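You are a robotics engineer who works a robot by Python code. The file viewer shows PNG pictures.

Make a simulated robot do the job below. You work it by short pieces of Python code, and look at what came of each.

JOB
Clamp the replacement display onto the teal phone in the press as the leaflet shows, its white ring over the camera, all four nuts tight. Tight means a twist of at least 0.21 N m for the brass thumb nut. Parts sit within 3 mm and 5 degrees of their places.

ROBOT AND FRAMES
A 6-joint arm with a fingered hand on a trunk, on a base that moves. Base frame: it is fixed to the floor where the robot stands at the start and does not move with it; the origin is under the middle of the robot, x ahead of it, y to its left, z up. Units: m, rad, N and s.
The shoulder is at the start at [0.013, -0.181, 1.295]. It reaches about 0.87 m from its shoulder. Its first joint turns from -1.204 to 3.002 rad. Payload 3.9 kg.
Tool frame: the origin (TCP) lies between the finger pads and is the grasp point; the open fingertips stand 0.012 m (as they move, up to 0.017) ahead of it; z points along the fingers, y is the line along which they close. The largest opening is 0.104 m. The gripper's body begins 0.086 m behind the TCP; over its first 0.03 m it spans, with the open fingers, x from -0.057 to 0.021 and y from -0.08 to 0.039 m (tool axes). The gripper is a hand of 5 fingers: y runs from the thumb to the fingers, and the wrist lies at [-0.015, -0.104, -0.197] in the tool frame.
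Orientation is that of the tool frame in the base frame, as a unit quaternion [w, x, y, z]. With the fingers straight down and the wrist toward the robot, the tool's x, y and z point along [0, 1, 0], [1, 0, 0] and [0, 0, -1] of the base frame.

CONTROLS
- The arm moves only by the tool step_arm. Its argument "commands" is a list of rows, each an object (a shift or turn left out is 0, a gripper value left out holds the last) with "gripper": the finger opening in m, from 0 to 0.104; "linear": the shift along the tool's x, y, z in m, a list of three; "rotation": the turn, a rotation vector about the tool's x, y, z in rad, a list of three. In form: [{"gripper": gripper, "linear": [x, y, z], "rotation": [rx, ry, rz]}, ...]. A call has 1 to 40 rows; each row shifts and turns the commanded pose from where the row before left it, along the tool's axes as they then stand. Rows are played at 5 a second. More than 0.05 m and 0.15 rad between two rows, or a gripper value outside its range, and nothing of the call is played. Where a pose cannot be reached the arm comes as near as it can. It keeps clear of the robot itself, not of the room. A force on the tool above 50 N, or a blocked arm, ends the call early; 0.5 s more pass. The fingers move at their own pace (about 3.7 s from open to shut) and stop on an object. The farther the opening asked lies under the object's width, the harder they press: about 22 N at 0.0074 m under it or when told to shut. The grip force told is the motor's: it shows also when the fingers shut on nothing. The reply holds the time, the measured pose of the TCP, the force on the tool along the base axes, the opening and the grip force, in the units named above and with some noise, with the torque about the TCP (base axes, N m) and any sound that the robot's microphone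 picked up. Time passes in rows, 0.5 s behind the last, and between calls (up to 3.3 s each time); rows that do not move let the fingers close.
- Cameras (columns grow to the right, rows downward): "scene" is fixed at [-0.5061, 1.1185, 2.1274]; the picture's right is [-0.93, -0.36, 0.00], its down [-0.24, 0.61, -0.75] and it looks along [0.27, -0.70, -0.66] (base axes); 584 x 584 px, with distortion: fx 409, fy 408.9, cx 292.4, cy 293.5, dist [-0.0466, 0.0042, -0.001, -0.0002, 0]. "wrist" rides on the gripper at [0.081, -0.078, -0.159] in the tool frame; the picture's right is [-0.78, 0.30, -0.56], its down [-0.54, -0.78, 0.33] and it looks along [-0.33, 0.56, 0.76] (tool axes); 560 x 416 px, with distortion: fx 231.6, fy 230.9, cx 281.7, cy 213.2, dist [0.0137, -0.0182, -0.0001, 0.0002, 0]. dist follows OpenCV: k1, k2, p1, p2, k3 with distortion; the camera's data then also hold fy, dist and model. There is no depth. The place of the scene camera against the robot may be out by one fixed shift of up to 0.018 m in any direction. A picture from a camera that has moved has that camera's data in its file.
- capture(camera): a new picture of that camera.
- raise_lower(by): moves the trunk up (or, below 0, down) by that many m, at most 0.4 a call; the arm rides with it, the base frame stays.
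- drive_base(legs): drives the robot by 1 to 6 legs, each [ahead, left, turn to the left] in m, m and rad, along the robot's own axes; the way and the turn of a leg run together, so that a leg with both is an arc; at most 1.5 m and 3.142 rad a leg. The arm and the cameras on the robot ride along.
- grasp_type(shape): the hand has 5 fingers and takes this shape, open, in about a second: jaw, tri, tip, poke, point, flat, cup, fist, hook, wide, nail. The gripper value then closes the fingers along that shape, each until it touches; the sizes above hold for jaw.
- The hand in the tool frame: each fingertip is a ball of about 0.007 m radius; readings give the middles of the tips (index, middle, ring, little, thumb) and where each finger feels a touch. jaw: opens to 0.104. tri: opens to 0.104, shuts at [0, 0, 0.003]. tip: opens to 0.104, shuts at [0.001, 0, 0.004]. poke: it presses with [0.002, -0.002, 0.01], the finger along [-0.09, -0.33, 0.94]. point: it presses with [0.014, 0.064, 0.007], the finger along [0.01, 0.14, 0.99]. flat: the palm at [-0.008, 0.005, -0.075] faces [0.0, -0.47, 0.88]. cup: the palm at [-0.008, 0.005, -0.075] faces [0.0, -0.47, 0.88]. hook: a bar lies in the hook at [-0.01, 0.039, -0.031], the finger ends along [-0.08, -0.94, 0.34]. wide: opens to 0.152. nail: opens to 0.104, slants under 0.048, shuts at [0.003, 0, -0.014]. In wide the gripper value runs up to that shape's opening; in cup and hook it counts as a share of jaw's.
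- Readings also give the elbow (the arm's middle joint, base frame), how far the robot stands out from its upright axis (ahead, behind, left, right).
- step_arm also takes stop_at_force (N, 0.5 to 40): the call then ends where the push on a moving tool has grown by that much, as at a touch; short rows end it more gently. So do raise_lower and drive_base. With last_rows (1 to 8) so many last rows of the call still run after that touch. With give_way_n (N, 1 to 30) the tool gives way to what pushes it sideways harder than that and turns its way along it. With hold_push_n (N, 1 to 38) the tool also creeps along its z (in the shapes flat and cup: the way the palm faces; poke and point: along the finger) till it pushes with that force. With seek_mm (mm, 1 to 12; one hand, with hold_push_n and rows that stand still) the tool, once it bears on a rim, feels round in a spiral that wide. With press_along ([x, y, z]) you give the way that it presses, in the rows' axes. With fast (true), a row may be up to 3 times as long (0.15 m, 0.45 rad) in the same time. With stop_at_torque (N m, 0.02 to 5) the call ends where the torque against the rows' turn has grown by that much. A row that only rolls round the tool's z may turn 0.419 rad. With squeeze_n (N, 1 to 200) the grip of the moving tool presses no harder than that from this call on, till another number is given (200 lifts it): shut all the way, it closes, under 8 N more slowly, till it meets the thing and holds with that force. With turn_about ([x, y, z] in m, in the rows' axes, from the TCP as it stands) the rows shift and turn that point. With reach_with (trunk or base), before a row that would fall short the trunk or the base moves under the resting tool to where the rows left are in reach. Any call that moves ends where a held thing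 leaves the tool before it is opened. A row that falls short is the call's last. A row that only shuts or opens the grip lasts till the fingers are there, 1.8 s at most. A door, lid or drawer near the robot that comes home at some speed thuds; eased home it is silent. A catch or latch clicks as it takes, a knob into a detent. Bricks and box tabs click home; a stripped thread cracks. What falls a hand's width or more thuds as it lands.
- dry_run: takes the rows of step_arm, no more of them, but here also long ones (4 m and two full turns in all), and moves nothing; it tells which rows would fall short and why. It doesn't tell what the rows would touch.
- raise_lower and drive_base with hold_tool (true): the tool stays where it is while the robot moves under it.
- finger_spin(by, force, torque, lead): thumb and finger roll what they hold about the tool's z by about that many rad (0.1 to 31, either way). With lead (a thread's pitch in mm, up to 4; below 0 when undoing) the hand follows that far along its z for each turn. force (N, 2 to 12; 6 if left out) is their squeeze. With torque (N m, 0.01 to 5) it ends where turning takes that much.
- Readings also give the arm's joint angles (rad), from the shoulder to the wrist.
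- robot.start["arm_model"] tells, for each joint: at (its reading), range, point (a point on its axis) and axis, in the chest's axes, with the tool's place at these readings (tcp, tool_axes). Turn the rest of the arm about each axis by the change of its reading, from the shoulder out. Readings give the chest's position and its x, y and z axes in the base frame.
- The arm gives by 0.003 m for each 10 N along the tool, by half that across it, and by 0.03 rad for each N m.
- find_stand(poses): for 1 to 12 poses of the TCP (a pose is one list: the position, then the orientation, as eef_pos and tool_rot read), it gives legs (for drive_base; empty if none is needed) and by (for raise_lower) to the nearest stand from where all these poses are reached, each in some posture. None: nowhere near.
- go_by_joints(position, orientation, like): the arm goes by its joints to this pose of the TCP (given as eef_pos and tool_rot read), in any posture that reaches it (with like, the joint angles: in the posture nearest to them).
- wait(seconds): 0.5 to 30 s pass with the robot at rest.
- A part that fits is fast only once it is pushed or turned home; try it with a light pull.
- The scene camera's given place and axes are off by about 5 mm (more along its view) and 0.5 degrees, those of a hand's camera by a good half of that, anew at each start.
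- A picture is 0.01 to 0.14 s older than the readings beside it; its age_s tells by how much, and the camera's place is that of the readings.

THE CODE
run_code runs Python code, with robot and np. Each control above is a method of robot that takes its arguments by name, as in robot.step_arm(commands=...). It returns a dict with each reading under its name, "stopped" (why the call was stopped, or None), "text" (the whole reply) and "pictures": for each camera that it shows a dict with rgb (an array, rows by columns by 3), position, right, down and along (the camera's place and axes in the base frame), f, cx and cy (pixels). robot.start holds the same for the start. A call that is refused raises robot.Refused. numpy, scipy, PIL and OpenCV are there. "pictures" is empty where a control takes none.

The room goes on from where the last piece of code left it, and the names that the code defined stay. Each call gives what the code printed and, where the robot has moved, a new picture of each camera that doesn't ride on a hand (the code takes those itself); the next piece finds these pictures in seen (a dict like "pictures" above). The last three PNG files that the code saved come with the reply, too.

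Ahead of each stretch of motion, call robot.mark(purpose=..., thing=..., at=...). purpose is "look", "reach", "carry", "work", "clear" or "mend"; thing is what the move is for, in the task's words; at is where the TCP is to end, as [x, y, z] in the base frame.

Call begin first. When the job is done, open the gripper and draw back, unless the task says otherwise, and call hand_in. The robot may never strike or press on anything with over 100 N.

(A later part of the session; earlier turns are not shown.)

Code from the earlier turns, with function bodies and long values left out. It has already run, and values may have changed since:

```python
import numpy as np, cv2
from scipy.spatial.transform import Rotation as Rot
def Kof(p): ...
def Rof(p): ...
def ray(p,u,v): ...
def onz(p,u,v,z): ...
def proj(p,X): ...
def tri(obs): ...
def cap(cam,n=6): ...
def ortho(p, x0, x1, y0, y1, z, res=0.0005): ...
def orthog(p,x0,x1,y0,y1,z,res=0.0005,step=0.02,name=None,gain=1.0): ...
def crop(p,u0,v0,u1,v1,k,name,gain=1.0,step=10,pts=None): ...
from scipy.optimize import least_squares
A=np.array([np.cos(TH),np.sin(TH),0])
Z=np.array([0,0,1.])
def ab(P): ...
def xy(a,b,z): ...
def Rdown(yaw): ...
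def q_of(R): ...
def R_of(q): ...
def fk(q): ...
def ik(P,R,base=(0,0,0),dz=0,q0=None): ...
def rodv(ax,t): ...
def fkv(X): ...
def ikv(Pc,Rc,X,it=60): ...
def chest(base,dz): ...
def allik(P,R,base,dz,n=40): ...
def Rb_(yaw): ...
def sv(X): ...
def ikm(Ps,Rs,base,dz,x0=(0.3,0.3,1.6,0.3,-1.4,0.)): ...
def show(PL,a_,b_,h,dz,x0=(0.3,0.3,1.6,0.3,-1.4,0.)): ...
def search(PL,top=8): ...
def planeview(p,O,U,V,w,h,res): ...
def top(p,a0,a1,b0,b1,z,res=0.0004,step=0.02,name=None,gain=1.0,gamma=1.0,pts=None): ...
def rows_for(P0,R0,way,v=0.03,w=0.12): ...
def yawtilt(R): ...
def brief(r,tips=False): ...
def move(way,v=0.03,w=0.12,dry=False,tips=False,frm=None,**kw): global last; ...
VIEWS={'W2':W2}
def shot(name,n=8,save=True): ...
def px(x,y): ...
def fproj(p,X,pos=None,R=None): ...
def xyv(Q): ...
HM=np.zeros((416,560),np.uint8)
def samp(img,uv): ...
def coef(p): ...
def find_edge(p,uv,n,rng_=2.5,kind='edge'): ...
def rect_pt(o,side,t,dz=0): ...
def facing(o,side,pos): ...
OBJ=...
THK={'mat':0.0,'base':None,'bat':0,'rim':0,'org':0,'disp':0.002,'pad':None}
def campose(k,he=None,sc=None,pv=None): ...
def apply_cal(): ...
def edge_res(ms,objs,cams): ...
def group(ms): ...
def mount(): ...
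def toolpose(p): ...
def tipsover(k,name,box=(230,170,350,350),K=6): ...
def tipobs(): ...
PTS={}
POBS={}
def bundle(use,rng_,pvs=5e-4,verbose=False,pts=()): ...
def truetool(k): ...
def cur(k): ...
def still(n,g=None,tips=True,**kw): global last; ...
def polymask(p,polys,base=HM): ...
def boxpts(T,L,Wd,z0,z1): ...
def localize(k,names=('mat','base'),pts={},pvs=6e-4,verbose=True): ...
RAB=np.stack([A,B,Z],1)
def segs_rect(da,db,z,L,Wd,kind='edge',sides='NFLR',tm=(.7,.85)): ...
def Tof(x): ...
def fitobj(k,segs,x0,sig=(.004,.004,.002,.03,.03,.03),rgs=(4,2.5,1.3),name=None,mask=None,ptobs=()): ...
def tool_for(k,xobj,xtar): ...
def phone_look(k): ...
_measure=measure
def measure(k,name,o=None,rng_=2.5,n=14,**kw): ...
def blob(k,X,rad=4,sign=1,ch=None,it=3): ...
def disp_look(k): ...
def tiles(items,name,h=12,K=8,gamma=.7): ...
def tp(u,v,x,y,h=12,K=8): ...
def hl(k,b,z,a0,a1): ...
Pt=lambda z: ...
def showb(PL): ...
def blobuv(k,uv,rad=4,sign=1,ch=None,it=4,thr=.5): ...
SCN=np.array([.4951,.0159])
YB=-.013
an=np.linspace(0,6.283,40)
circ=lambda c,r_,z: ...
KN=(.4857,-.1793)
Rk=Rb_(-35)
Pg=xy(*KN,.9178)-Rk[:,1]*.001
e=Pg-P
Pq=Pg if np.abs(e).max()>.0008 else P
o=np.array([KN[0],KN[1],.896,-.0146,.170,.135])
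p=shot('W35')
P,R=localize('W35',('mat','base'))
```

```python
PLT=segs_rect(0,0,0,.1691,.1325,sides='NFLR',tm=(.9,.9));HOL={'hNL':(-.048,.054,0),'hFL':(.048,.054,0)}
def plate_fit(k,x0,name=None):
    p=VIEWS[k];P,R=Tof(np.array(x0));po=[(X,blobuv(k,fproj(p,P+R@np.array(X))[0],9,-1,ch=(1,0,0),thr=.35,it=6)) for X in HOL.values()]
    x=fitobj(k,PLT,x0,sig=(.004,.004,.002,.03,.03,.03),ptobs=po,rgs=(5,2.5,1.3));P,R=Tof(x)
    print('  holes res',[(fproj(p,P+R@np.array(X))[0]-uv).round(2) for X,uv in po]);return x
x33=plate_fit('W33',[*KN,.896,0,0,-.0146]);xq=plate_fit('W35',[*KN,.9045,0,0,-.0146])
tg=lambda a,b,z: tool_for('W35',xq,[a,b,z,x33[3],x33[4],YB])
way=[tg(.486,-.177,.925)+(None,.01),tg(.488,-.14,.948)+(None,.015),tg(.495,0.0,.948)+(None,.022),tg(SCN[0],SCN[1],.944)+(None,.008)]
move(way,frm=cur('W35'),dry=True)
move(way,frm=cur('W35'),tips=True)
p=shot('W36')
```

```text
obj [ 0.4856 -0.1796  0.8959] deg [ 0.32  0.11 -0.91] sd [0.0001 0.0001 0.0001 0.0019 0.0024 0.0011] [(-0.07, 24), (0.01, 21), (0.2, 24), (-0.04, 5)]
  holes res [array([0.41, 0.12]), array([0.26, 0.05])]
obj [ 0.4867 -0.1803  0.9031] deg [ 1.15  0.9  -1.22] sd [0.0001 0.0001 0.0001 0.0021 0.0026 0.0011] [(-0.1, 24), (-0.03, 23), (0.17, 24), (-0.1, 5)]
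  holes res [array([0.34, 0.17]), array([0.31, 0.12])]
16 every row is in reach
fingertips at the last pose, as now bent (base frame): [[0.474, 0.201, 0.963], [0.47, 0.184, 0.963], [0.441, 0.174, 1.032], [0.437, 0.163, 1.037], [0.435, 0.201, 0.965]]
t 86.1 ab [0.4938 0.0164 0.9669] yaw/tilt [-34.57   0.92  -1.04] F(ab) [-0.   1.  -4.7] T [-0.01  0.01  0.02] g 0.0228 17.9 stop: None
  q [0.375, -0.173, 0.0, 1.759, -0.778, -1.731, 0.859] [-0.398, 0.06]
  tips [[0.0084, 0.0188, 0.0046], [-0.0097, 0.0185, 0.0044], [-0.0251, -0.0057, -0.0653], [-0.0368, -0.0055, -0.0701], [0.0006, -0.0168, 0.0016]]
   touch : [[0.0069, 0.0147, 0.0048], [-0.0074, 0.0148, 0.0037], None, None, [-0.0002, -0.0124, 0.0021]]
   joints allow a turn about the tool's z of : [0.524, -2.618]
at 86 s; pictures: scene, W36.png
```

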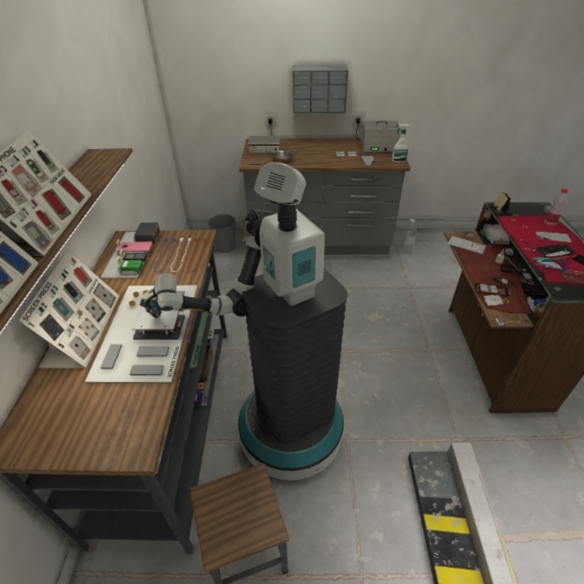

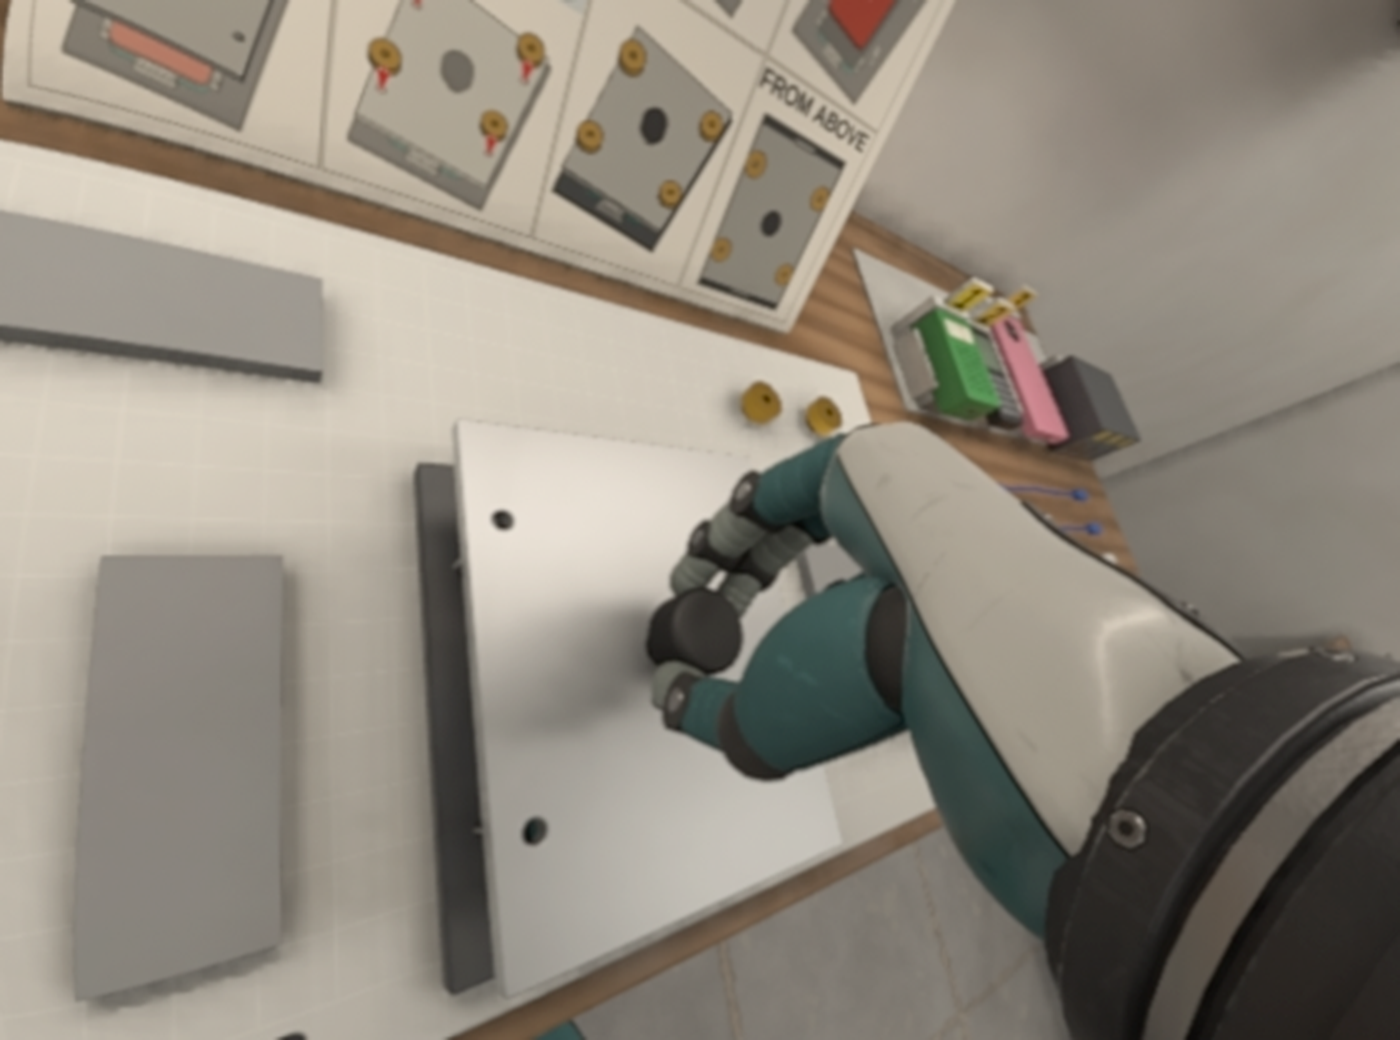

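```python
def fitrect(name,o,ks,thk=None,rgs=(3,1.5),mask=True):
    o=np.array(o,float)
    for rg in rgs:
        G=group([m for k in ks for m in _measure(k,name,o,rg,n=20,thk=thk)]);cams={k:(VIEWS[k]['position'],Rof(VIEWS[k])) for k in VIEWS}
        r=least_squares(lambda x:np.concatenate(edge_res(G,{name:x},cams)),o,x_scale=1e-3,loss='cauchy',f_scale=.3);o=r.x
    print(name,o,' '.join('%s-%s:%.2f'%(g[0],g[2],np.median(r_)) for g,r_ in zip(G,edge_res(G,{name:o},cams))));return o
OBJ['ris']=fitrect('ris',[.4915,.151,.8878,-.013,.118,.045],('W7','W9','W11','W12','W19','W21','W22','W23','W30'))
THK['base']=0.0116
def plate_look(k,z):
    p=VIEWS[k];apply_cal();P,R=truetool(k);polymask(p,[boxpts((xy(*SCN,z),RAB),.174,.140,-.008,0)])
    P,R=localize(k,('mat','base','ris'),pts={n:blobuv(k,fproj(p,xyv(PTS[n]))[0],3.5,-1,ch=(1,0,0),thr=.4) for n in ('n3',)})
    x=plate_fit(k,np.r_[ab(P)+[.0012,-.0015,-.0238],x33[3:5],YB]);print('  err',x[:2]-(x33[:2]-KN)-SCN,np.degrees(x[3:]-np.r_[x33[3:5],YB+x33[5]+.0146]).round(2));return x
xq=plate_look('W36',.943)
crop(VIEWS['W36'],150,170,260,410,4,'a.png',gain=1.4,pts=np.vstack([circ(PTS[n],.0025,z) for n in ('sNL','sFL') for z in (.8886,.925,xq[2])]))
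```

```text
ris [ 0.5409  0.15    0.8879 -0.01    0.0215  0.0451] W7-L:0.08 W9-L:-0.05 W11-L:0.05 W12-F:0.06 W12-L:-0.03 W19-L:-0.04 W21-F:-0.04 W21-R:-0.04 W22-F:0.02 W22-L:0.02 W30-L:0.17
W36 pv [-0.0006 -0.0001 -0.0006  0.0006  0.0002  0.0012] mat-N:-0.05(7) mat-F:0.16(26) mat-R:-0.08(4) base-L:-0.82(30) ris-F:-0.00(30) ris-L:0.90(19) ris-R:-0.03(28) 
  tool [0.4931 0.0178 0.9665] [-34.57   0.79  -0.97]
obj [0.4951 0.0156 0.9422] deg [ 0.38  0.18 -1.01] sd [0.0001 0.0001 0.0001 0.0027 0.0026 0.0012] [(-0.06, 18), (-0.03, 23), (0.08, 13), (-0.02, 3)]
  holes res [array([0.1 , 0.01]), array([0.3 , 0.13])]
  err [ 0.0001 -0.    ] [ 0.06  0.07 -0.19]
at 86 s; pictures: a.png
```

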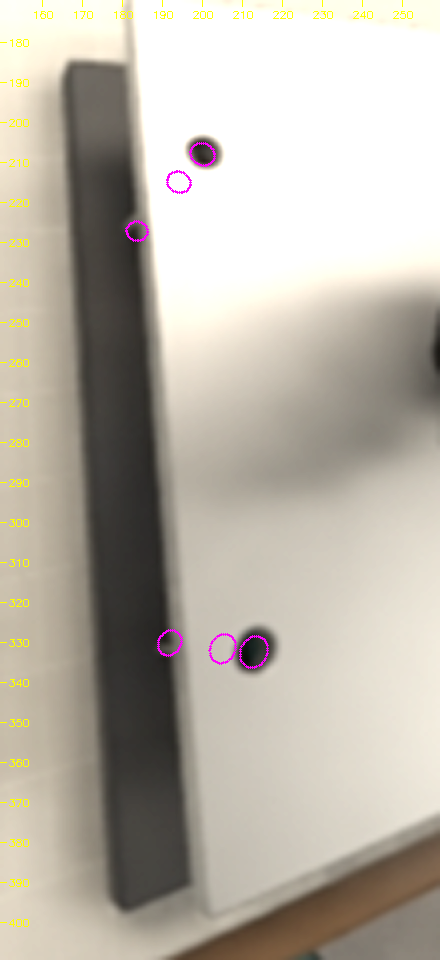

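```python
def sideoff(k,name,o,thk=0,rg=3):
    G=group(_measure(k,name,o,rg,n=24,thk=thk))
    print(k,name,[(g[2],len(v[0]),round(1000*float(ab(np.median([onz(VIEWS[k],*e,o[2]+g[3])-rect_pt(o,g[2],t)[0] for t,e in zip(*v)],0))[0 if g[2] in 'NF' else 1]),2),'f' if facing(o,g[2],VIEWS[k]['position'])>0 else '') for g,v in G.items()])
o=np.array([.4917,.1505,.8879,-.013,.120,.0452])
for k in ('W9','W11','W12','W13','W21','W22','W23','W31','W36'): sideoff(k,'ris',o)
for k in ('W2b','W3','W4','W5','W11','W22','W31','W32','W36'): sideoff(k,'base',OBJ['base'])
top(VIEWS['W36'],.39,.60,.05,.19,.8882,res=0.0002,name='b.png',step=0.01)
```

```text
W9 ris [('N', 24, 0.54, 'f'), ('L', 24, 0.1, ''), ('R', 15, -0.33, 'f')]
W11 ris [('N', 24, 0.77, 'f'), ('L', 20, 0.2, ''), ('R', 16, -0.29, 'f')]
W12 ris [('N', 24, 0.5, 'f'), ('F', 13, -0.09, ''), ('L', 24, 0.2, ''), ('R', 2, -0.24, '')]
W13 ris [('N', 24, 0.14, 'f'), ('F', 7, -0.82, ''), ('L', 24, 1.15, '')]
W21 ris [('F', 24, 0.0, ''), ('L', 21, 0.79, 'f'), ('R', 14, 0.25, '')]
W22 ris [('F', 24, -0.03, ''), ('L', 2, 0.21, ''), ('R', 13, -0.49, 'f')]
W23 ris [('F', 16, 1.1, 'f')]
W31 ris []
W36 ris [('N', 24, 0.4, ''), ('F', 24, -0.0, ''), ('L', 24, 0.83, ''), ('R', 24, 0.4, '')]
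W2b base [('N', 24, -0.02, ''), ('F', 24, -0.24, ''), ('L', 24, 0.06, ''), ('R', 24, 0.07, '')]
W3 base [('N', 24, -0.3, 'f'), ('F', 4, -0.23, ''), ('L', 24, 0.11, ''), ('R', 24, -0.07, '')]
W4 base [('N', 14, -0.0, 'f'), ('F', 4, -0.06, ''), ('L', 24, 0.06, '')]
W5 base [('N', 11, 0.03, ''), ('L', 24, 0.03, '')]
W11 base [('N', 24, 0.04, ''), ('L', 20, -0.0, ''), ('R', 24, -0.21, 'f')]
W22 base [('F', 14, -0.04, ''), ('L', 16, -0.26, 'f'), ('R', 8, -0.12, '')]
W31 base [('N', 22, -0.07, ''), ('F', 24, 0.08, ''), ('L', 18, -0.07, ''), ('R', 24, 0.08, '')]
W32 base [('F', 7, 0.0, ''), ('R', 23, -0.24, 'f')]
W36 base [('L', 24, 1.55, 'f')]
at 86 s; pictures: b.png
```

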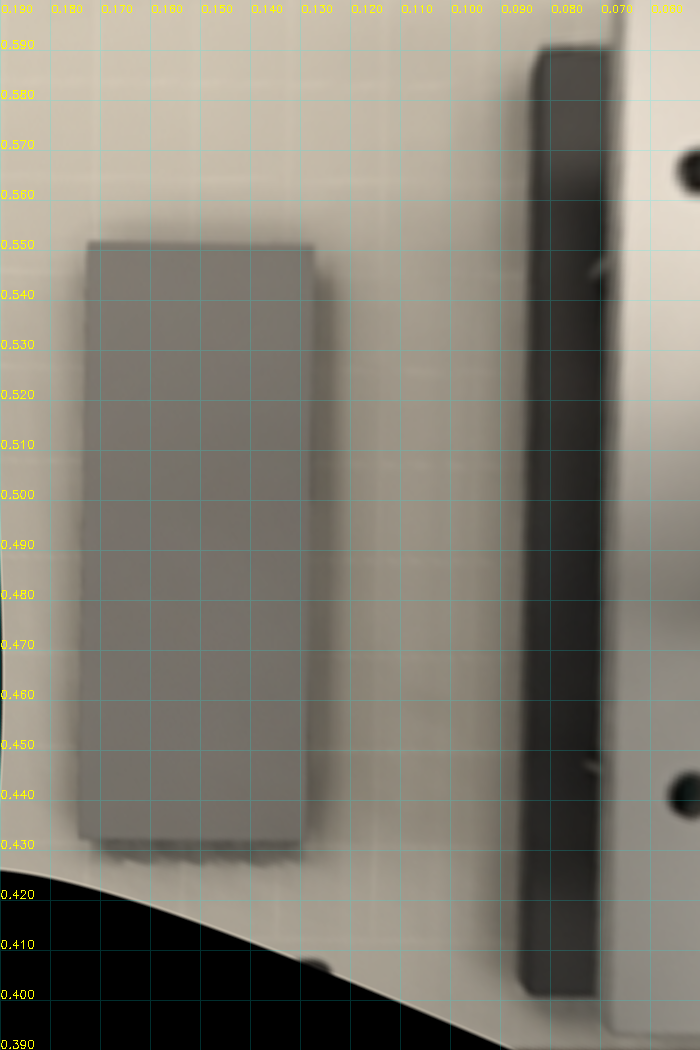

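```python
tg=lambda k,x,z: tool_for(k,x,[SCN[0]-.0001,SCN[1]-.0002,z,x33[3],x33[4],YB-.0012])
move([tg('W36',xq,.9355)],v=.0035,frm=cur('W36'))
OBJ['ris']=np.array([.4919,.1507,.8879,-.013,.1196,.0456])
p=shot('W37',save=False);xq=plate_look('W37',.935)
move([tg('W37',xq,.9345),tg('W37',xq,.927)],v=.0012,frm=cur('W37'),stop_at_force=3.5,tips=True)
p=shot('W38',save=False);apply_cal();crop(p,150,160,360,410,4,'a.png',gain=1.2)
```

```text
t 86.9 ab [0.4929 0.0161 0.9601] yaw/tilt [-34.57   0.92  -1.04] F(ab) [ 0.2  0.5 -5. ] T [ 0.01 -0.02  0.  ] g 0.0228 18.3 stop: None
  q [0.36, -0.171, 0.0, 1.756, -0.777, -1.717, 0.869] [-0.398, 0.06]
   touch : [[0.0067, 0.0151, 0.004], [-0.0063, 0.0151, 0.0033], None, None, [0.0001, -0.0134, 0.0034]]
   joints allow a turn about the tool's z of : [0.524, -2.618]
W37 pv [ 0.0001  0.0005  0.0004  0.0001  0.0006 -0.0001] mat-N:-0.09(13) mat-F:0.07(26) mat-R:-0.05(4) base-L:-0.28(30) ris-N:0.02(30) ris-F:0.04(30) ris-L:0.11(3) 
  tool [0.492  0.0176 0.96  ] [-34.54   0.82  -0.99]
obj [0.494  0.0154 0.9357] deg [ 0.44  0.29 -0.88] sd [0.0001 0.0001 0.0001 0.0026 0.0026 0.001 ] [(-0.05, 24), (-0.03, 23), (0.1, 19), (0.02, 3)]
  holes res [array([0.23, 0.01]), array([0.24, 0.13])]
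  err [-0.001  -0.0003] [ 0.12  0.18 -0.06]
t 89.0 ab [0.495  0.0174 0.9522] yaw/tilt [-33.93   1.39  -1.01] F(ab) [ 0.5  1.1 -2.2] T [0.   0.   0.01] g 0.0229 17.7 stop: None
  q [0.349, -0.171, 0.0, 1.742, -0.771, -1.686, 0.883] [-0.398, 0.06]
  tips [[0.0093, 0.0176, 0.0034], [-0.0095, 0.0178, 0.0033], [-0.0251, -0.0057, -0.0653], [-0.0368, -0.0055, -0.0701], [0.0006, -0.0177, 0.0033]]
   touch : [[0.0074, 0.0142, 0.0045], [-0.0066, 0.015, 0.004], None, None, [0.0003, -0.0133, 0.0028]]
   joints allow a turn about the tool's z of : [0.698, -2.618]
at 89 s; pictures: scene, a.png
```

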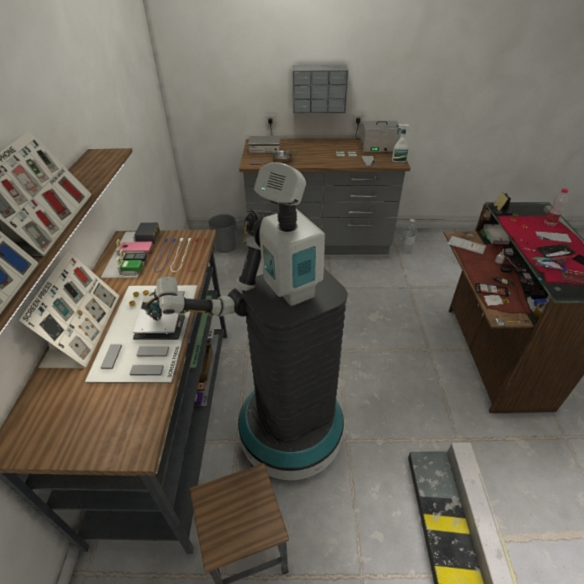

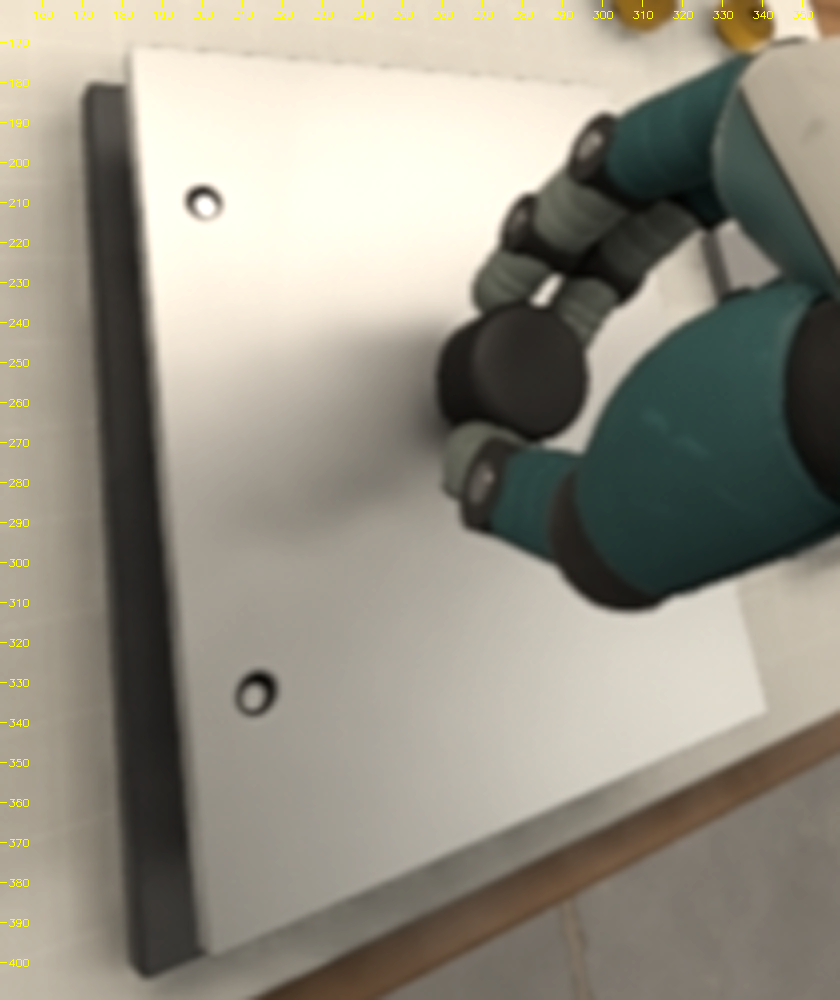

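```python
def plate_look2(k,z):
    p=VIEWS[k];apply_cal();polymask(p,[boxpts((xy(*SCN,z),RAB),.174,.140,-.008,0)])
    P,R=localize(k,('mat','base','ris'),pts={n:blobuv(k,fproj(p,xyv(PTS[n]))[0],3.5,-1,ch=(1,0,0),thr=.4) for n in ('n3',)})
    x=fitobj(k,PLT,np.r_[ab(P)+[.0012,-.0015,-.0238],x33[3:5],YB],sig=(.004,.004,.002,.05,.05,.03),rgs=(6,3,1.3));print('  err',x[:2]-(x33b[:2]-KN)-SCN,np.degrees(x[3:]-np.r_[x33b[3:5],YB+x33b[5]+.0146]).round(2))
    P,R=Tof(x-np.r_[x33b[:2]-KN,x33b[2]-.896,x33b[3:5],x33b[5]+.0146])
    for n,(i,j) in dict(sNL=(-1,1),sFL=(1,1),sFR=(1,-1),sNR=(-1,-1)).items(): print('  ',n,(ab(P+R@np.array([i*.048,j*.054,-.008]))-PTS[n])*1000)
    return x
x33b=fitobj('W33',PLT,x33,sig=(.004,.004,.002,.05,.05,.03))
xq=plate_look2('W38',.928)
```

```text
obj [ 0.4854 -0.1797  0.8958] deg [ 0.29 -0.14 -0.79] sd [0.0001 0.0001 0.0001 0.0022 0.0035 0.0014] [(-0.05, 24), (-0.0, 22), (0.03, 24), (-0.0, 5)]
W38 pv [ 0.0012  0.0003  0.0001 -0.0023  0.0006  0.0015] mat-N:-0.20(12) mat-F:0.11(26) mat-R:-0.13(4) ris-N:0.02(30) ris-F:0.02(30) ris-L:0.11(30) ris-R:-0.16(30) 
  tool [0.4947 0.0185 0.9527] [-34.     1.26  -0.97]
obj [0.4961 0.0156 0.9289] deg [-3.18  0.08 -0.04] sd [0.0001 0.0001 0.0001 0.0028 0.0036 0.0016] [(-0.03, 24), (-0.0, 23), (-0.01, 13), (-0.03, 4)]
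  err [0.0013 0.0001] [-3.48  0.21  0.65]
   sNL [ 0.611  -0.9985 -6.8707]
   sFL [ 0.6102  0.087  -7.225 ]
   sFR [ 1.856   0.2863 -0.6696]
   sNR [ 1.8568 -0.7993 -0.3153]
at 89 s; pictures: none, as the robot has not moved
```

```python
P,R=cur('W38');R2=Rot.from_rotvec(Z*np.radians(-.65)).as_matrix()@R;P2=P+xy(-.0013,.0003,0)
move([(P2,R2,None,.0007),(P2,R2),(P2,R2)],frm=(P,R),tips=True)
p=shot('W39',save=False);xq=plate_look2('W39',.928);crop(p,150,160,360,410,4,'a.png',gain=1.2)
```

```text
t 90.5 ab [0.4941 0.0176 0.9514] yaw/tilt [-34.57   1.28  -1.05] F(ab) [-1.1 -1.2 -4.5] T [-0.01  0.01 -0.02] g 0.0225 18.7 stop: None
  q [0.349, -0.176, 0.0, 1.737, -0.782, -1.691, 0.892] [-0.398, 0.06]
  tips [[0.0093, 0.0176, 0.0034], [-0.0088, 0.0187, 0.0041], [-0.0251, -0.0057, -0.0653], [-0.0368, -0.0055, -0.0701], [0.0006, -0.0177, 0.0033]]
   mean force : [-0.03, -0.81, -4.55]
   touch : [[0.0068, 0.0142, 0.0043], [-0.0067, 0.0147, 0.0035], None, None, [-0.0002, -0.0128, 0.0028]]
   joints allow a turn about the tool's z of : [0.698, -2.618]
W39 pv [-0.     -0.0009 -0.0001 -0.0015 -0.0014  0.002 ] mat-N:-0.14(13) mat-F:0.06(26) mat-R:-0.15(4) base-L:-1.14(9) ris-N:-0.01(30) ris-F:0.14(30) ris-L:0.41(30) ris-R:-0.15(30) 
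  tool [0.493  0.0189 0.952 ] [-34.76   1.12  -1.02]
obj [0.4948 0.0182 0.9283] deg [-2.11  0.34 -0.71] sd [0.0002 0.0001 0.0001 0.0039 0.0049 0.0016] [(0.04, 24), (-0.07, 24), (-0.03, 16), (0.04, 3)]
  err [-0.      0.0027] [-2.4   0.47 -0.01]
   sNL [-0.0967  2.3166 -6.2965]
   sFL [-0.1084  2.2773 -7.0621]
   sFR [-0.1152  2.3816 -2.5326]
   sNR [-0.1035  2.4208 -1.767 ]
at 91 s; pictures: scene, a.png
```

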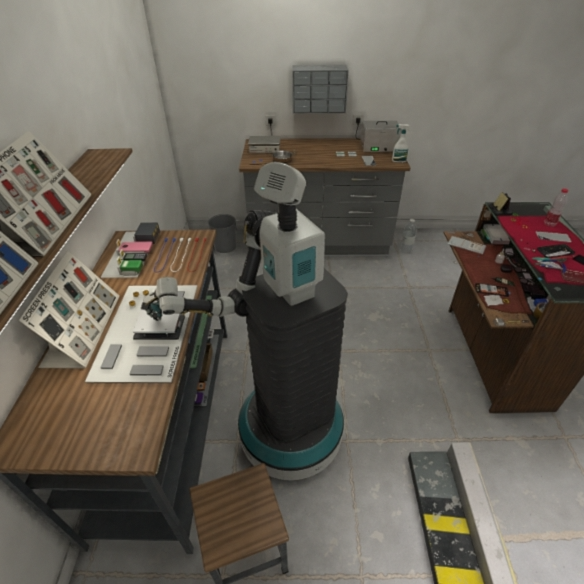

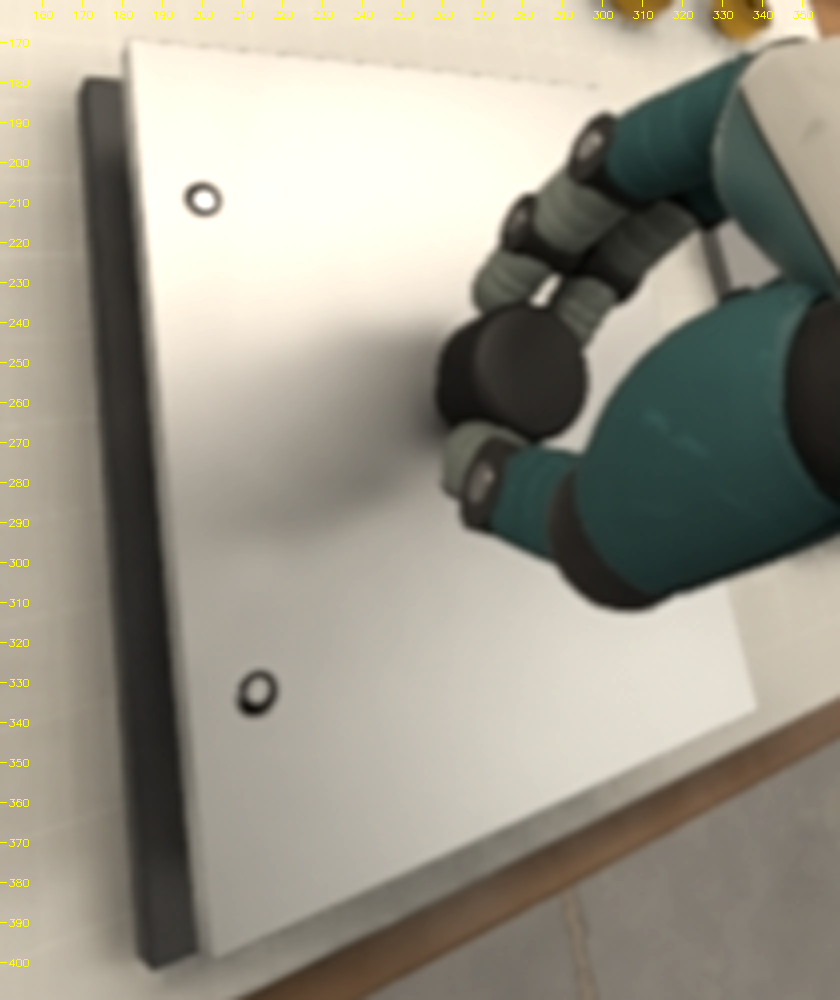

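```python
P,R=cur('W39');R2=Rot.from_rotvec(A*np.radians(1.0)).as_matrix()@R;P2=P+xy(0,-.0006,-.002)
move([(P2,R2),(P2-Z*.018,R2)],v=.002,frm=(P,R),stop_at_force=7,tips=True)
p=shot('W40',save=False);xq=plate_look2('W40',.913);crop(p,150,160,360,410,4,'a.png',gain=1.2)
```

```text
t 93.6 ab [0.493  0.0177 0.9345] yaw/tilt [-34.67   1.04  -0.28] F(ab) [ 0.6 -0.2 -2.1] T [ 0.02  0.07 -0.01] g 0.0228 18.6 stop: stopped in row 11: the force on the tool changed by as much as was asked; the commanded pose now lies on the row's line, as far along as the tool got
  q [0.325, -0.161, 0.0, 1.719, -0.75, -1.663, 0.927] [-0.398, 0.06]
  tips [[0.0093, 0.0176, 0.0034], [-0.0088, 0.0187, 0.0041], [-0.0251, -0.0057, -0.0653], [-0.0368, -0.0055, -0.0701], [0.0006, -0.0177, 0.0033]]
   touch : [[0.0074, 0.0139, 0.0041], [-0.0069, 0.0157, 0.0036], None, None, [0.0003, -0.0133, 0.0025]]
   joints allow a turn about the tool's z of : [0.698, -2.618]
   stopped in row 11 : the force on the tool changed by as much as was asked; the commanded pose now lies on the row's line, as far along as the tool got
W40 pv [-0.0001 -0.0006  0.0015 -0.0016  0.0002  0.0012] mat-N:-0.23(10) mat-F:0.08(26) mat-R:-0.17(6) base-N:0.03(23) ris-N:0.07(29) ris-F:-0.03(30) ris-L:0.10(30) ris-R:-0.20(30) 
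  tool [0.4936 0.0175 0.9353] [-34.76   0.87  -0.27]
obj [0.4951 0.0178 0.9122] deg [-0.02  0.48 -0.37] sd [0.0002 0.0001 0.0001 0.0043 0.0056 0.0016] [(0.01, 24), (-0.0, 22), (-0.02, 22), (0.03, 2)]
  err [0.0003 0.0023] [-0.32  0.61  0.33]
   sNL [ -0.1061   1.9505 -20.3155]
   sFL [ -0.1141   2.4991 -21.3426]
   sFR [  0.5095   2.5036 -20.7424]
   sNR [  0.5175   1.9549 -19.7153]
at 94 s; pictures: scene, a.png
```

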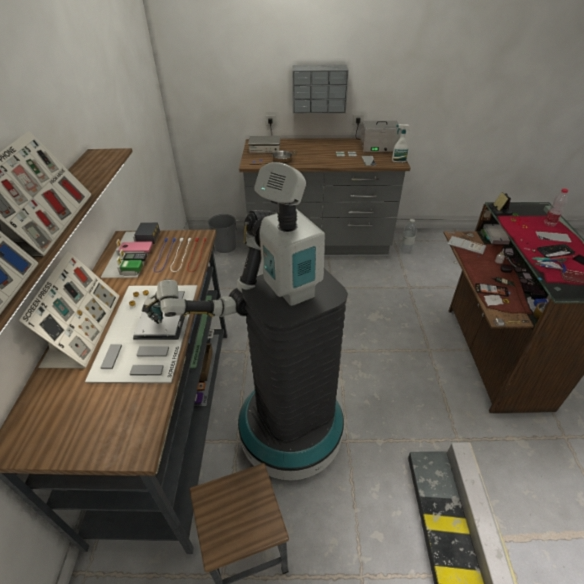

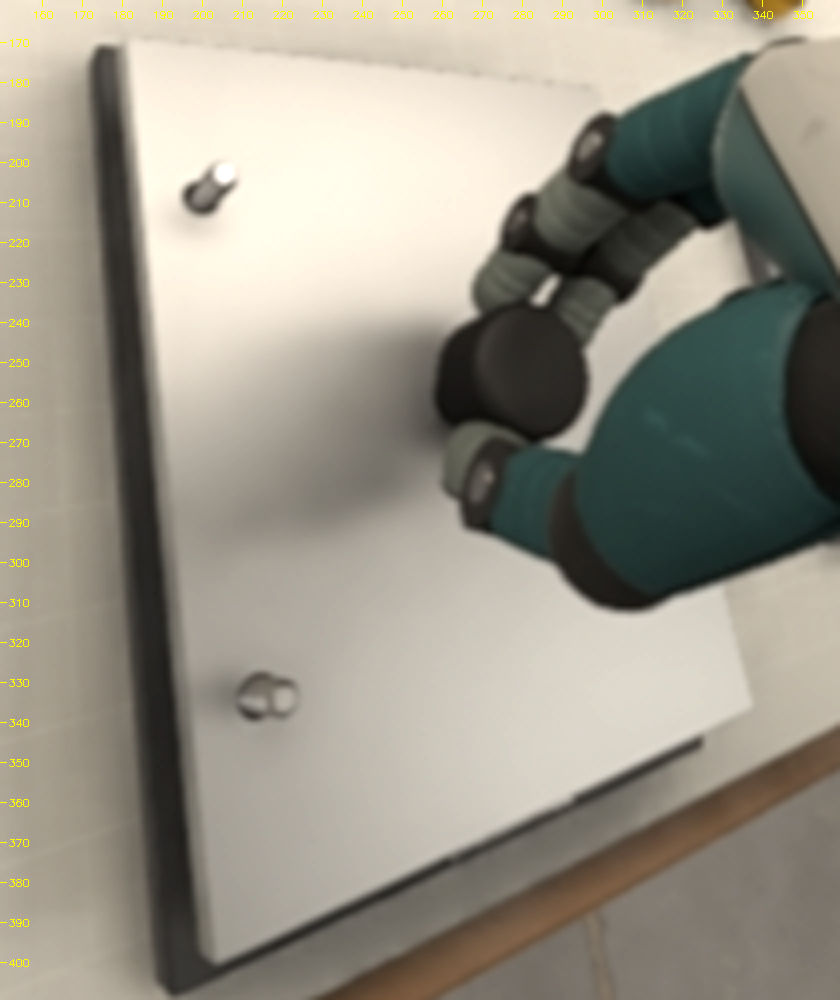

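```python
robot.mark(purpose='clear',thing='top plate of the press',at=xy(.494,.017,.965).tolist())
P,R=cur('W40')
move([(P-Z*.0007,R,.022),(P-Z*.0007,R,.03),(P-Z*.0007,R,.044),(P+Z*.005,R),(P+Z*.032,R,None,.014)],frm=(P,R))
p=shot('W41');apply_cal()
robot.mark(purpose='reach',thing='brass thumb nut',at=xy(.4608,-.081,.892).tolist())
last=robot.grasp_type(shape='tip');brief(last,True)
showb([(.461,-.081,z,y) for y in (-25,-10,0,15) for z in (.892,.95)])
showb([(*PTS[n][:2],.93,y) for n in ('sNR','sFL','sFR','sNL') for y in (-15,15,45,70)])
```

```text
t 95.8 ab [0.4927 0.0187 0.9673] yaw/tilt [-34.67   1.04  -0.28] F(ab) [-0.5  0.2 -0.4] T [0.01 0.01 0.  ] g 0.0447 0.0 stop: None
  q [0.374, -0.173, 0.0, 1.763, -0.771, -1.731, 0.867] [-0.398, 0.06]
   joints allow a turn about the tool's z of : [0.524, -2.618]
t 96.7 ab [0.4928 0.0186 0.9672] yaw/tilt [-34.67   1.04  -0.28] F(ab) [ 0.8 -0.3 -0.7] T [-0.02 -0.    0.  ] g 0.0975 0.0 stop: None
  q [0.374, -0.173, 0.0, 1.761, -0.771, -1.731, 0.867] [-0.398, 0.06]
  tips [[0.0012, 0.0581, 0.0021], [-0.0092, -0.0043, -0.0435], [-0.0239, -0.0072, -0.055], [-0.0367, -0.0073, -0.0623], [0.0001, -0.059, 0.0021]]
(0.461, -0.081, 0.892, -25) [ 0.01  0.14  1.99 -0.38 -1.59  0.89] 0.0 sv 0.109
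(0.461, -0.081, 0.95, -25) [ 0.09  0.16  2.1  -0.37 -1.78  0.82] 0.0 sv 0.092
(0.461, -0.081, 0.892, -10) [-0.06  0.24  2.06 -0.19 -1.5   0.73] 0.0 sv 0.097
(0.461, -0.081, 0.95, -10) [ 0.02  0.29  2.18 -0.14 -1.7   0.7 ] 0.0 sv 0.077
(0.461, -0.081, 0.892, 0) [-0.11  0.33  2.09 -0.04 -1.43  0.64] 0.0 sv 0.09
(0.461, -0.081, 0.95, 0) [-0.04  0.4   2.22  0.03 -1.62  0.66] 0.0 sv 0.067
(0.461, -0.081, 0.892, 15) [-0.17  0.49  2.13  0.2  -1.31  0.51] 0.0 sv 0.079
(0.461, -0.081, 0.95, 15) [-0.13  0.63  2.25  0.3  -1.46  0.61] 0.0 sv 0.054
(np.float64(0.446398), np.float64(-0.037475999999999995), 0.93, -15) [ 0.07 -0.    2.08 -0.44 -1.64  0.63] 0.0 sv 0.102
(np.float64(0.446398), np.float64(-0.037475999999999995), 0.93, 15) [-0.04  0.27  2.21  0.06 -1.54  0.37] 0.0 sv 0.077
(np.float64(0.446398), np.float64(-0.037475999999999995), 0.93, 45) [-0.11  0.63  2.21  0.62 -1.33  0.11] 0.0 sv 0.064
(np.float64(0.446398), np.float64(-0.037475999999999995), 0.93, 70) [-0.05  0.8   2.12  1.05 -1.26 -0.3 ] 0.0 sv 0.066
(np.float64(0.543802), np.float64(0.069276), 0.93, -15) [ 0.44 -0.13  1.55 -0.56 -1.5   0.7 ] 0.0 sv 0.142
(np.float64(0.543802), np.float64(0.069276), 0.93, 15) [ 0.38 -0.    1.71 -0.15 -1.45  0.22] 0.0 sv 0.135
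(np.float64(0.543802), np.float64(0.069276), 0.93, 45) [ 0.39  0.17  1.73  0.33 -1.48 -0.21] 0.0 sv 0.129
(np.float64(0.543802), np.float64(0.069276), 0.93, 70) [ 0.47  0.28  1.63  0.68 -1.56 -0.59] 0.0 sv 0.129
(np.float64(0.542398), np.float64(-0.038723999999999995), 0.93, -15) [ 0.28  0.16  1.78 -0.28 -1.57  0.7 ] 0.0 sv 0.125
(np.float64(0.542398), np.float64(-0.038723999999999995), 0.93, 15) [ 0.2   0.36  1.89  0.18 -1.45  0.33] 0.0 sv 0.107
(np.float64(0.542398), np.float64(-0.038723999999999995), 0.93, 45) [ 0.2   0.57  1.86  0.69 -1.35 -0.1 ] 0.0 sv 0.099
(np.float64(0.542398), np.float64(-0.038723999999999995), 0.93, 70) [ 0.29  0.64  1.72  1.03 -1.43 -0.56] 0.0 sv 0.099
(np.float64(0.447802), np.float64(0.070524), 0.93, -15) [ 0.21 -0.35  1.84 -0.76 -1.5   0.59] 0.0 sv 0.123
(np.float64(0.447802), np.float64(0.070524), 0.93, 15) [ 0.17 -0.21  2.   -0.33 -1.51  0.12] 0.0 sv 0.11
(np.float64(0.447802), np.float64(0.070524), 0.93, 45) [ 0.17  0.03  2.06  0.19 -1.6  -0.2 ] 0.0 sv 0.098
(np.float64(0.447802), np.float64(0.070524), 0.93, 70) [ 0.22  0.21  2.01  0.6  -1.65 -0.47] 0.0 sv 0.098
at 97 s; pictures: scene, W41.png
```

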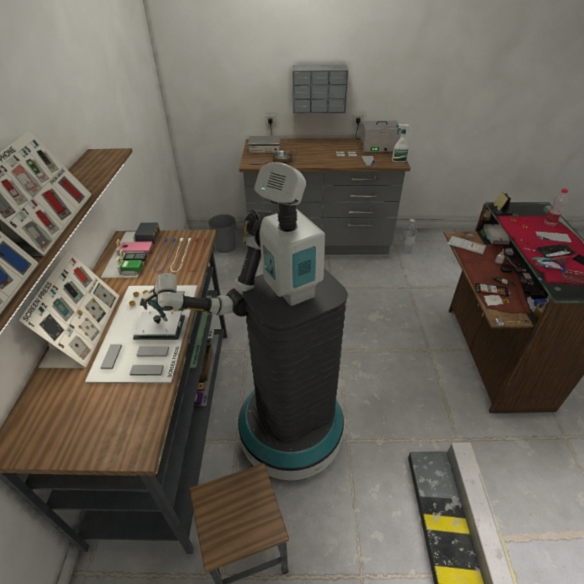

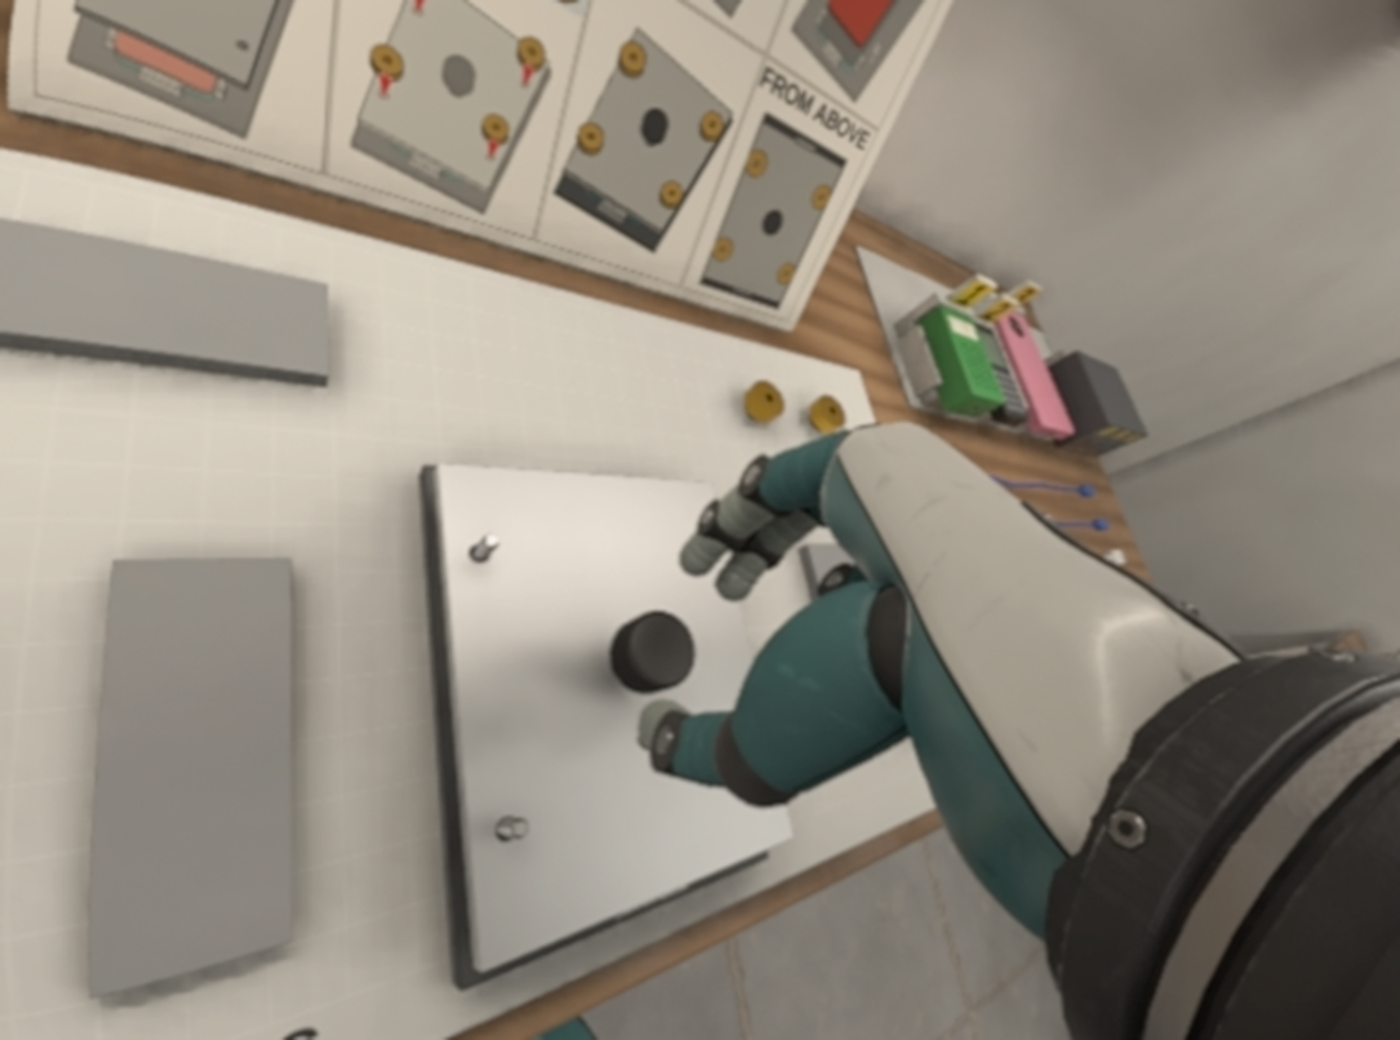

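```python
P,R=localize('W41',('mat','ris'),pts={n:blobuv('W41',fproj(VIEWS['W41'],xyv(PTS[n]))[0],3.5,-1,ch=(1,0,0),thr=.4) for n in ('n3',)})
N0=PTS['n0'].copy()
way=[(xy(.466,-.07,.962),Rb_(-5),.046,.015),(xy(N0[0],N0[1]-.001,.948),Rb_(-1),None,.01),(xy(N0[0],N0[1]-.001,.918),Rb_(-1),None,.012)]
move(way,frm=(P,R),tips=True)
p=shot('W42')
```

```text
W41 pv [-0.0004 -0.0003  0.0005 -0.0006 -0.0007  0.0009] mat-N:-0.15(13) mat-F:0.10(26) mat-R:-0.15(4) ris-N:0.05(30) ris-F:0.00(30) ris-L:0.14(30) ris-R:-0.16(30) 
  tool [0.4929 0.019  0.9669] [-34.75   0.97  -0.27]
t 100.2 ab [ 0.4619 -0.0821  0.9178] yaw/tilt [-1.3   0.19  0.13] F(ab) [0.4 0.3 0.1] T [0.01 0.02 0.  ] g 0.0458 0.1 stop: None
  q [-0.066, 0.337, 0.0, 2.152, -0.04, -1.532, 0.642] [-0.398, 0.06]
  tips [[0.0003, 0.0302, 0.004], [-0.0089, -0.0039, -0.0478], [-0.0239, -0.0072, -0.055], [-0.0367, -0.0073, -0.0623], [0.0009, -0.0307, 0.0024]]
   joints allow a turn about the tool's z of : [1.222, -2.269]
at 100 s; pictures: scene, W42.png
```

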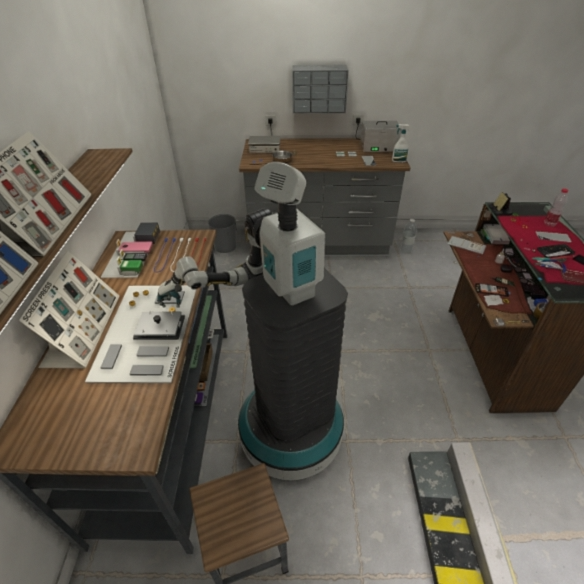

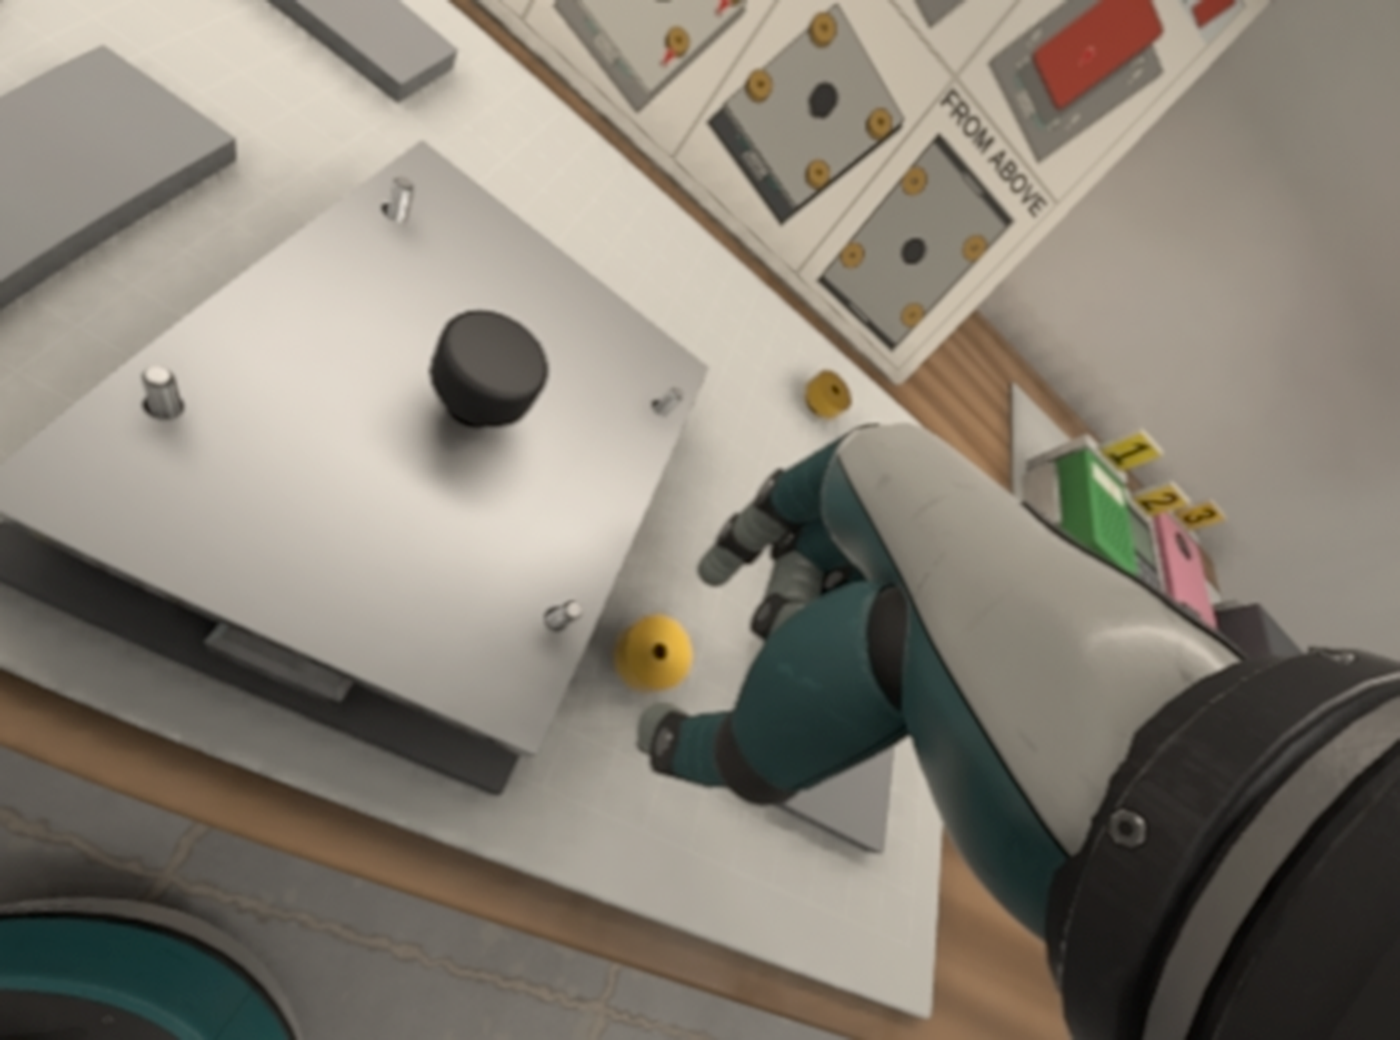

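```python
p=VIEWS['W42'];apply_cal()
def press_mask(p): polymask(p,[boxpts((xy(*SCN,.912),RAB),.174,.140,-.008,0),boxpts((xy(*SCN,.912),RAB),.03,.03,0,.03)])
def nutblob(k,n,rad=4): return blobuv(k,fproj(VIEWS[k],xyv(PTS[n]))[0],rad,-1,ch=(1,0,0),thr=.4)
press_mask(p);THK['base']=None
P,R=localize('W42',('mat','ris'),pts={'n3':nutblob('W42','n3',3.5),'n0':nutblob('W42','n0',6)})
sideoff('W42','base',OBJ['base']);print(ab(onz(p,*nutblob('W42','n0',6),.894)))
p['mask']=HM;sideoff('W42','plate',np.array([*SCN,.912,YB,.1691,.1325]));sideoff('W41','plate',np.array([*SCN,.912,YB,.1691,.1325]))
def cyl(c,r_,zs): return np.vstack([np.array([c[0],c[1],zs[0]])]+[ab(circ(c,r_,z))[::2] for z in zs])
tiles([('W42',cyl(PTS[n],.0025,[.9249]),n+' ') for n in ('sNL','sFL','sFR','sNR')]+[('W41',cyl(PTS[n],.0025,[.9249]),n+' ') for n in ('sNL','sFL')]+[('W40',cyl(PTS[n],.0025,[.9249]),n+' ') for n in ('sNL','sFL')],'a.png',h=14,K=12,gamma=1)
tiles([('W42',cyl(PTS['n0'],.014,[.894,.882]),'n'),('W34',cyl(PTS['n3'],.014,[.894,.882]),'n'),('W34',cyl(PTS['n0'],.014,[.894,.882]),'n')],'b.png',h=28,K=8,gamma=1)
```

```text
W42 pv [-0.0001 -0.      0.0008 -0.0016 -0.0015  0.001 ] mat-N:-0.01(18) mat-F:-0.11(18) mat-R:-0.01(5) ris-F:-0.00(30) ris-L:-0.05(6) 
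  tool [ 0.461  -0.0815  0.9178] [-1.2   0.05  0.2 ]
W42 base [('N', 24, 0.07, 'f')]
[ 0.4605 -0.0806  0.894 ]
W42 plate [('N', 24, -0.46, 'f'), ('F', 24, -0.07, ''), ('L', 24, -0.04, ''), ('R', 24, 1.01, '')]
W41 plate [('N', 24, -0.8, ''), ('F', 24, -0.5, ''), ('L', 24, 1.56, 'f'), ('R', 4, 2.1, '')]
at 100 s; pictures: a.png, b.png
```

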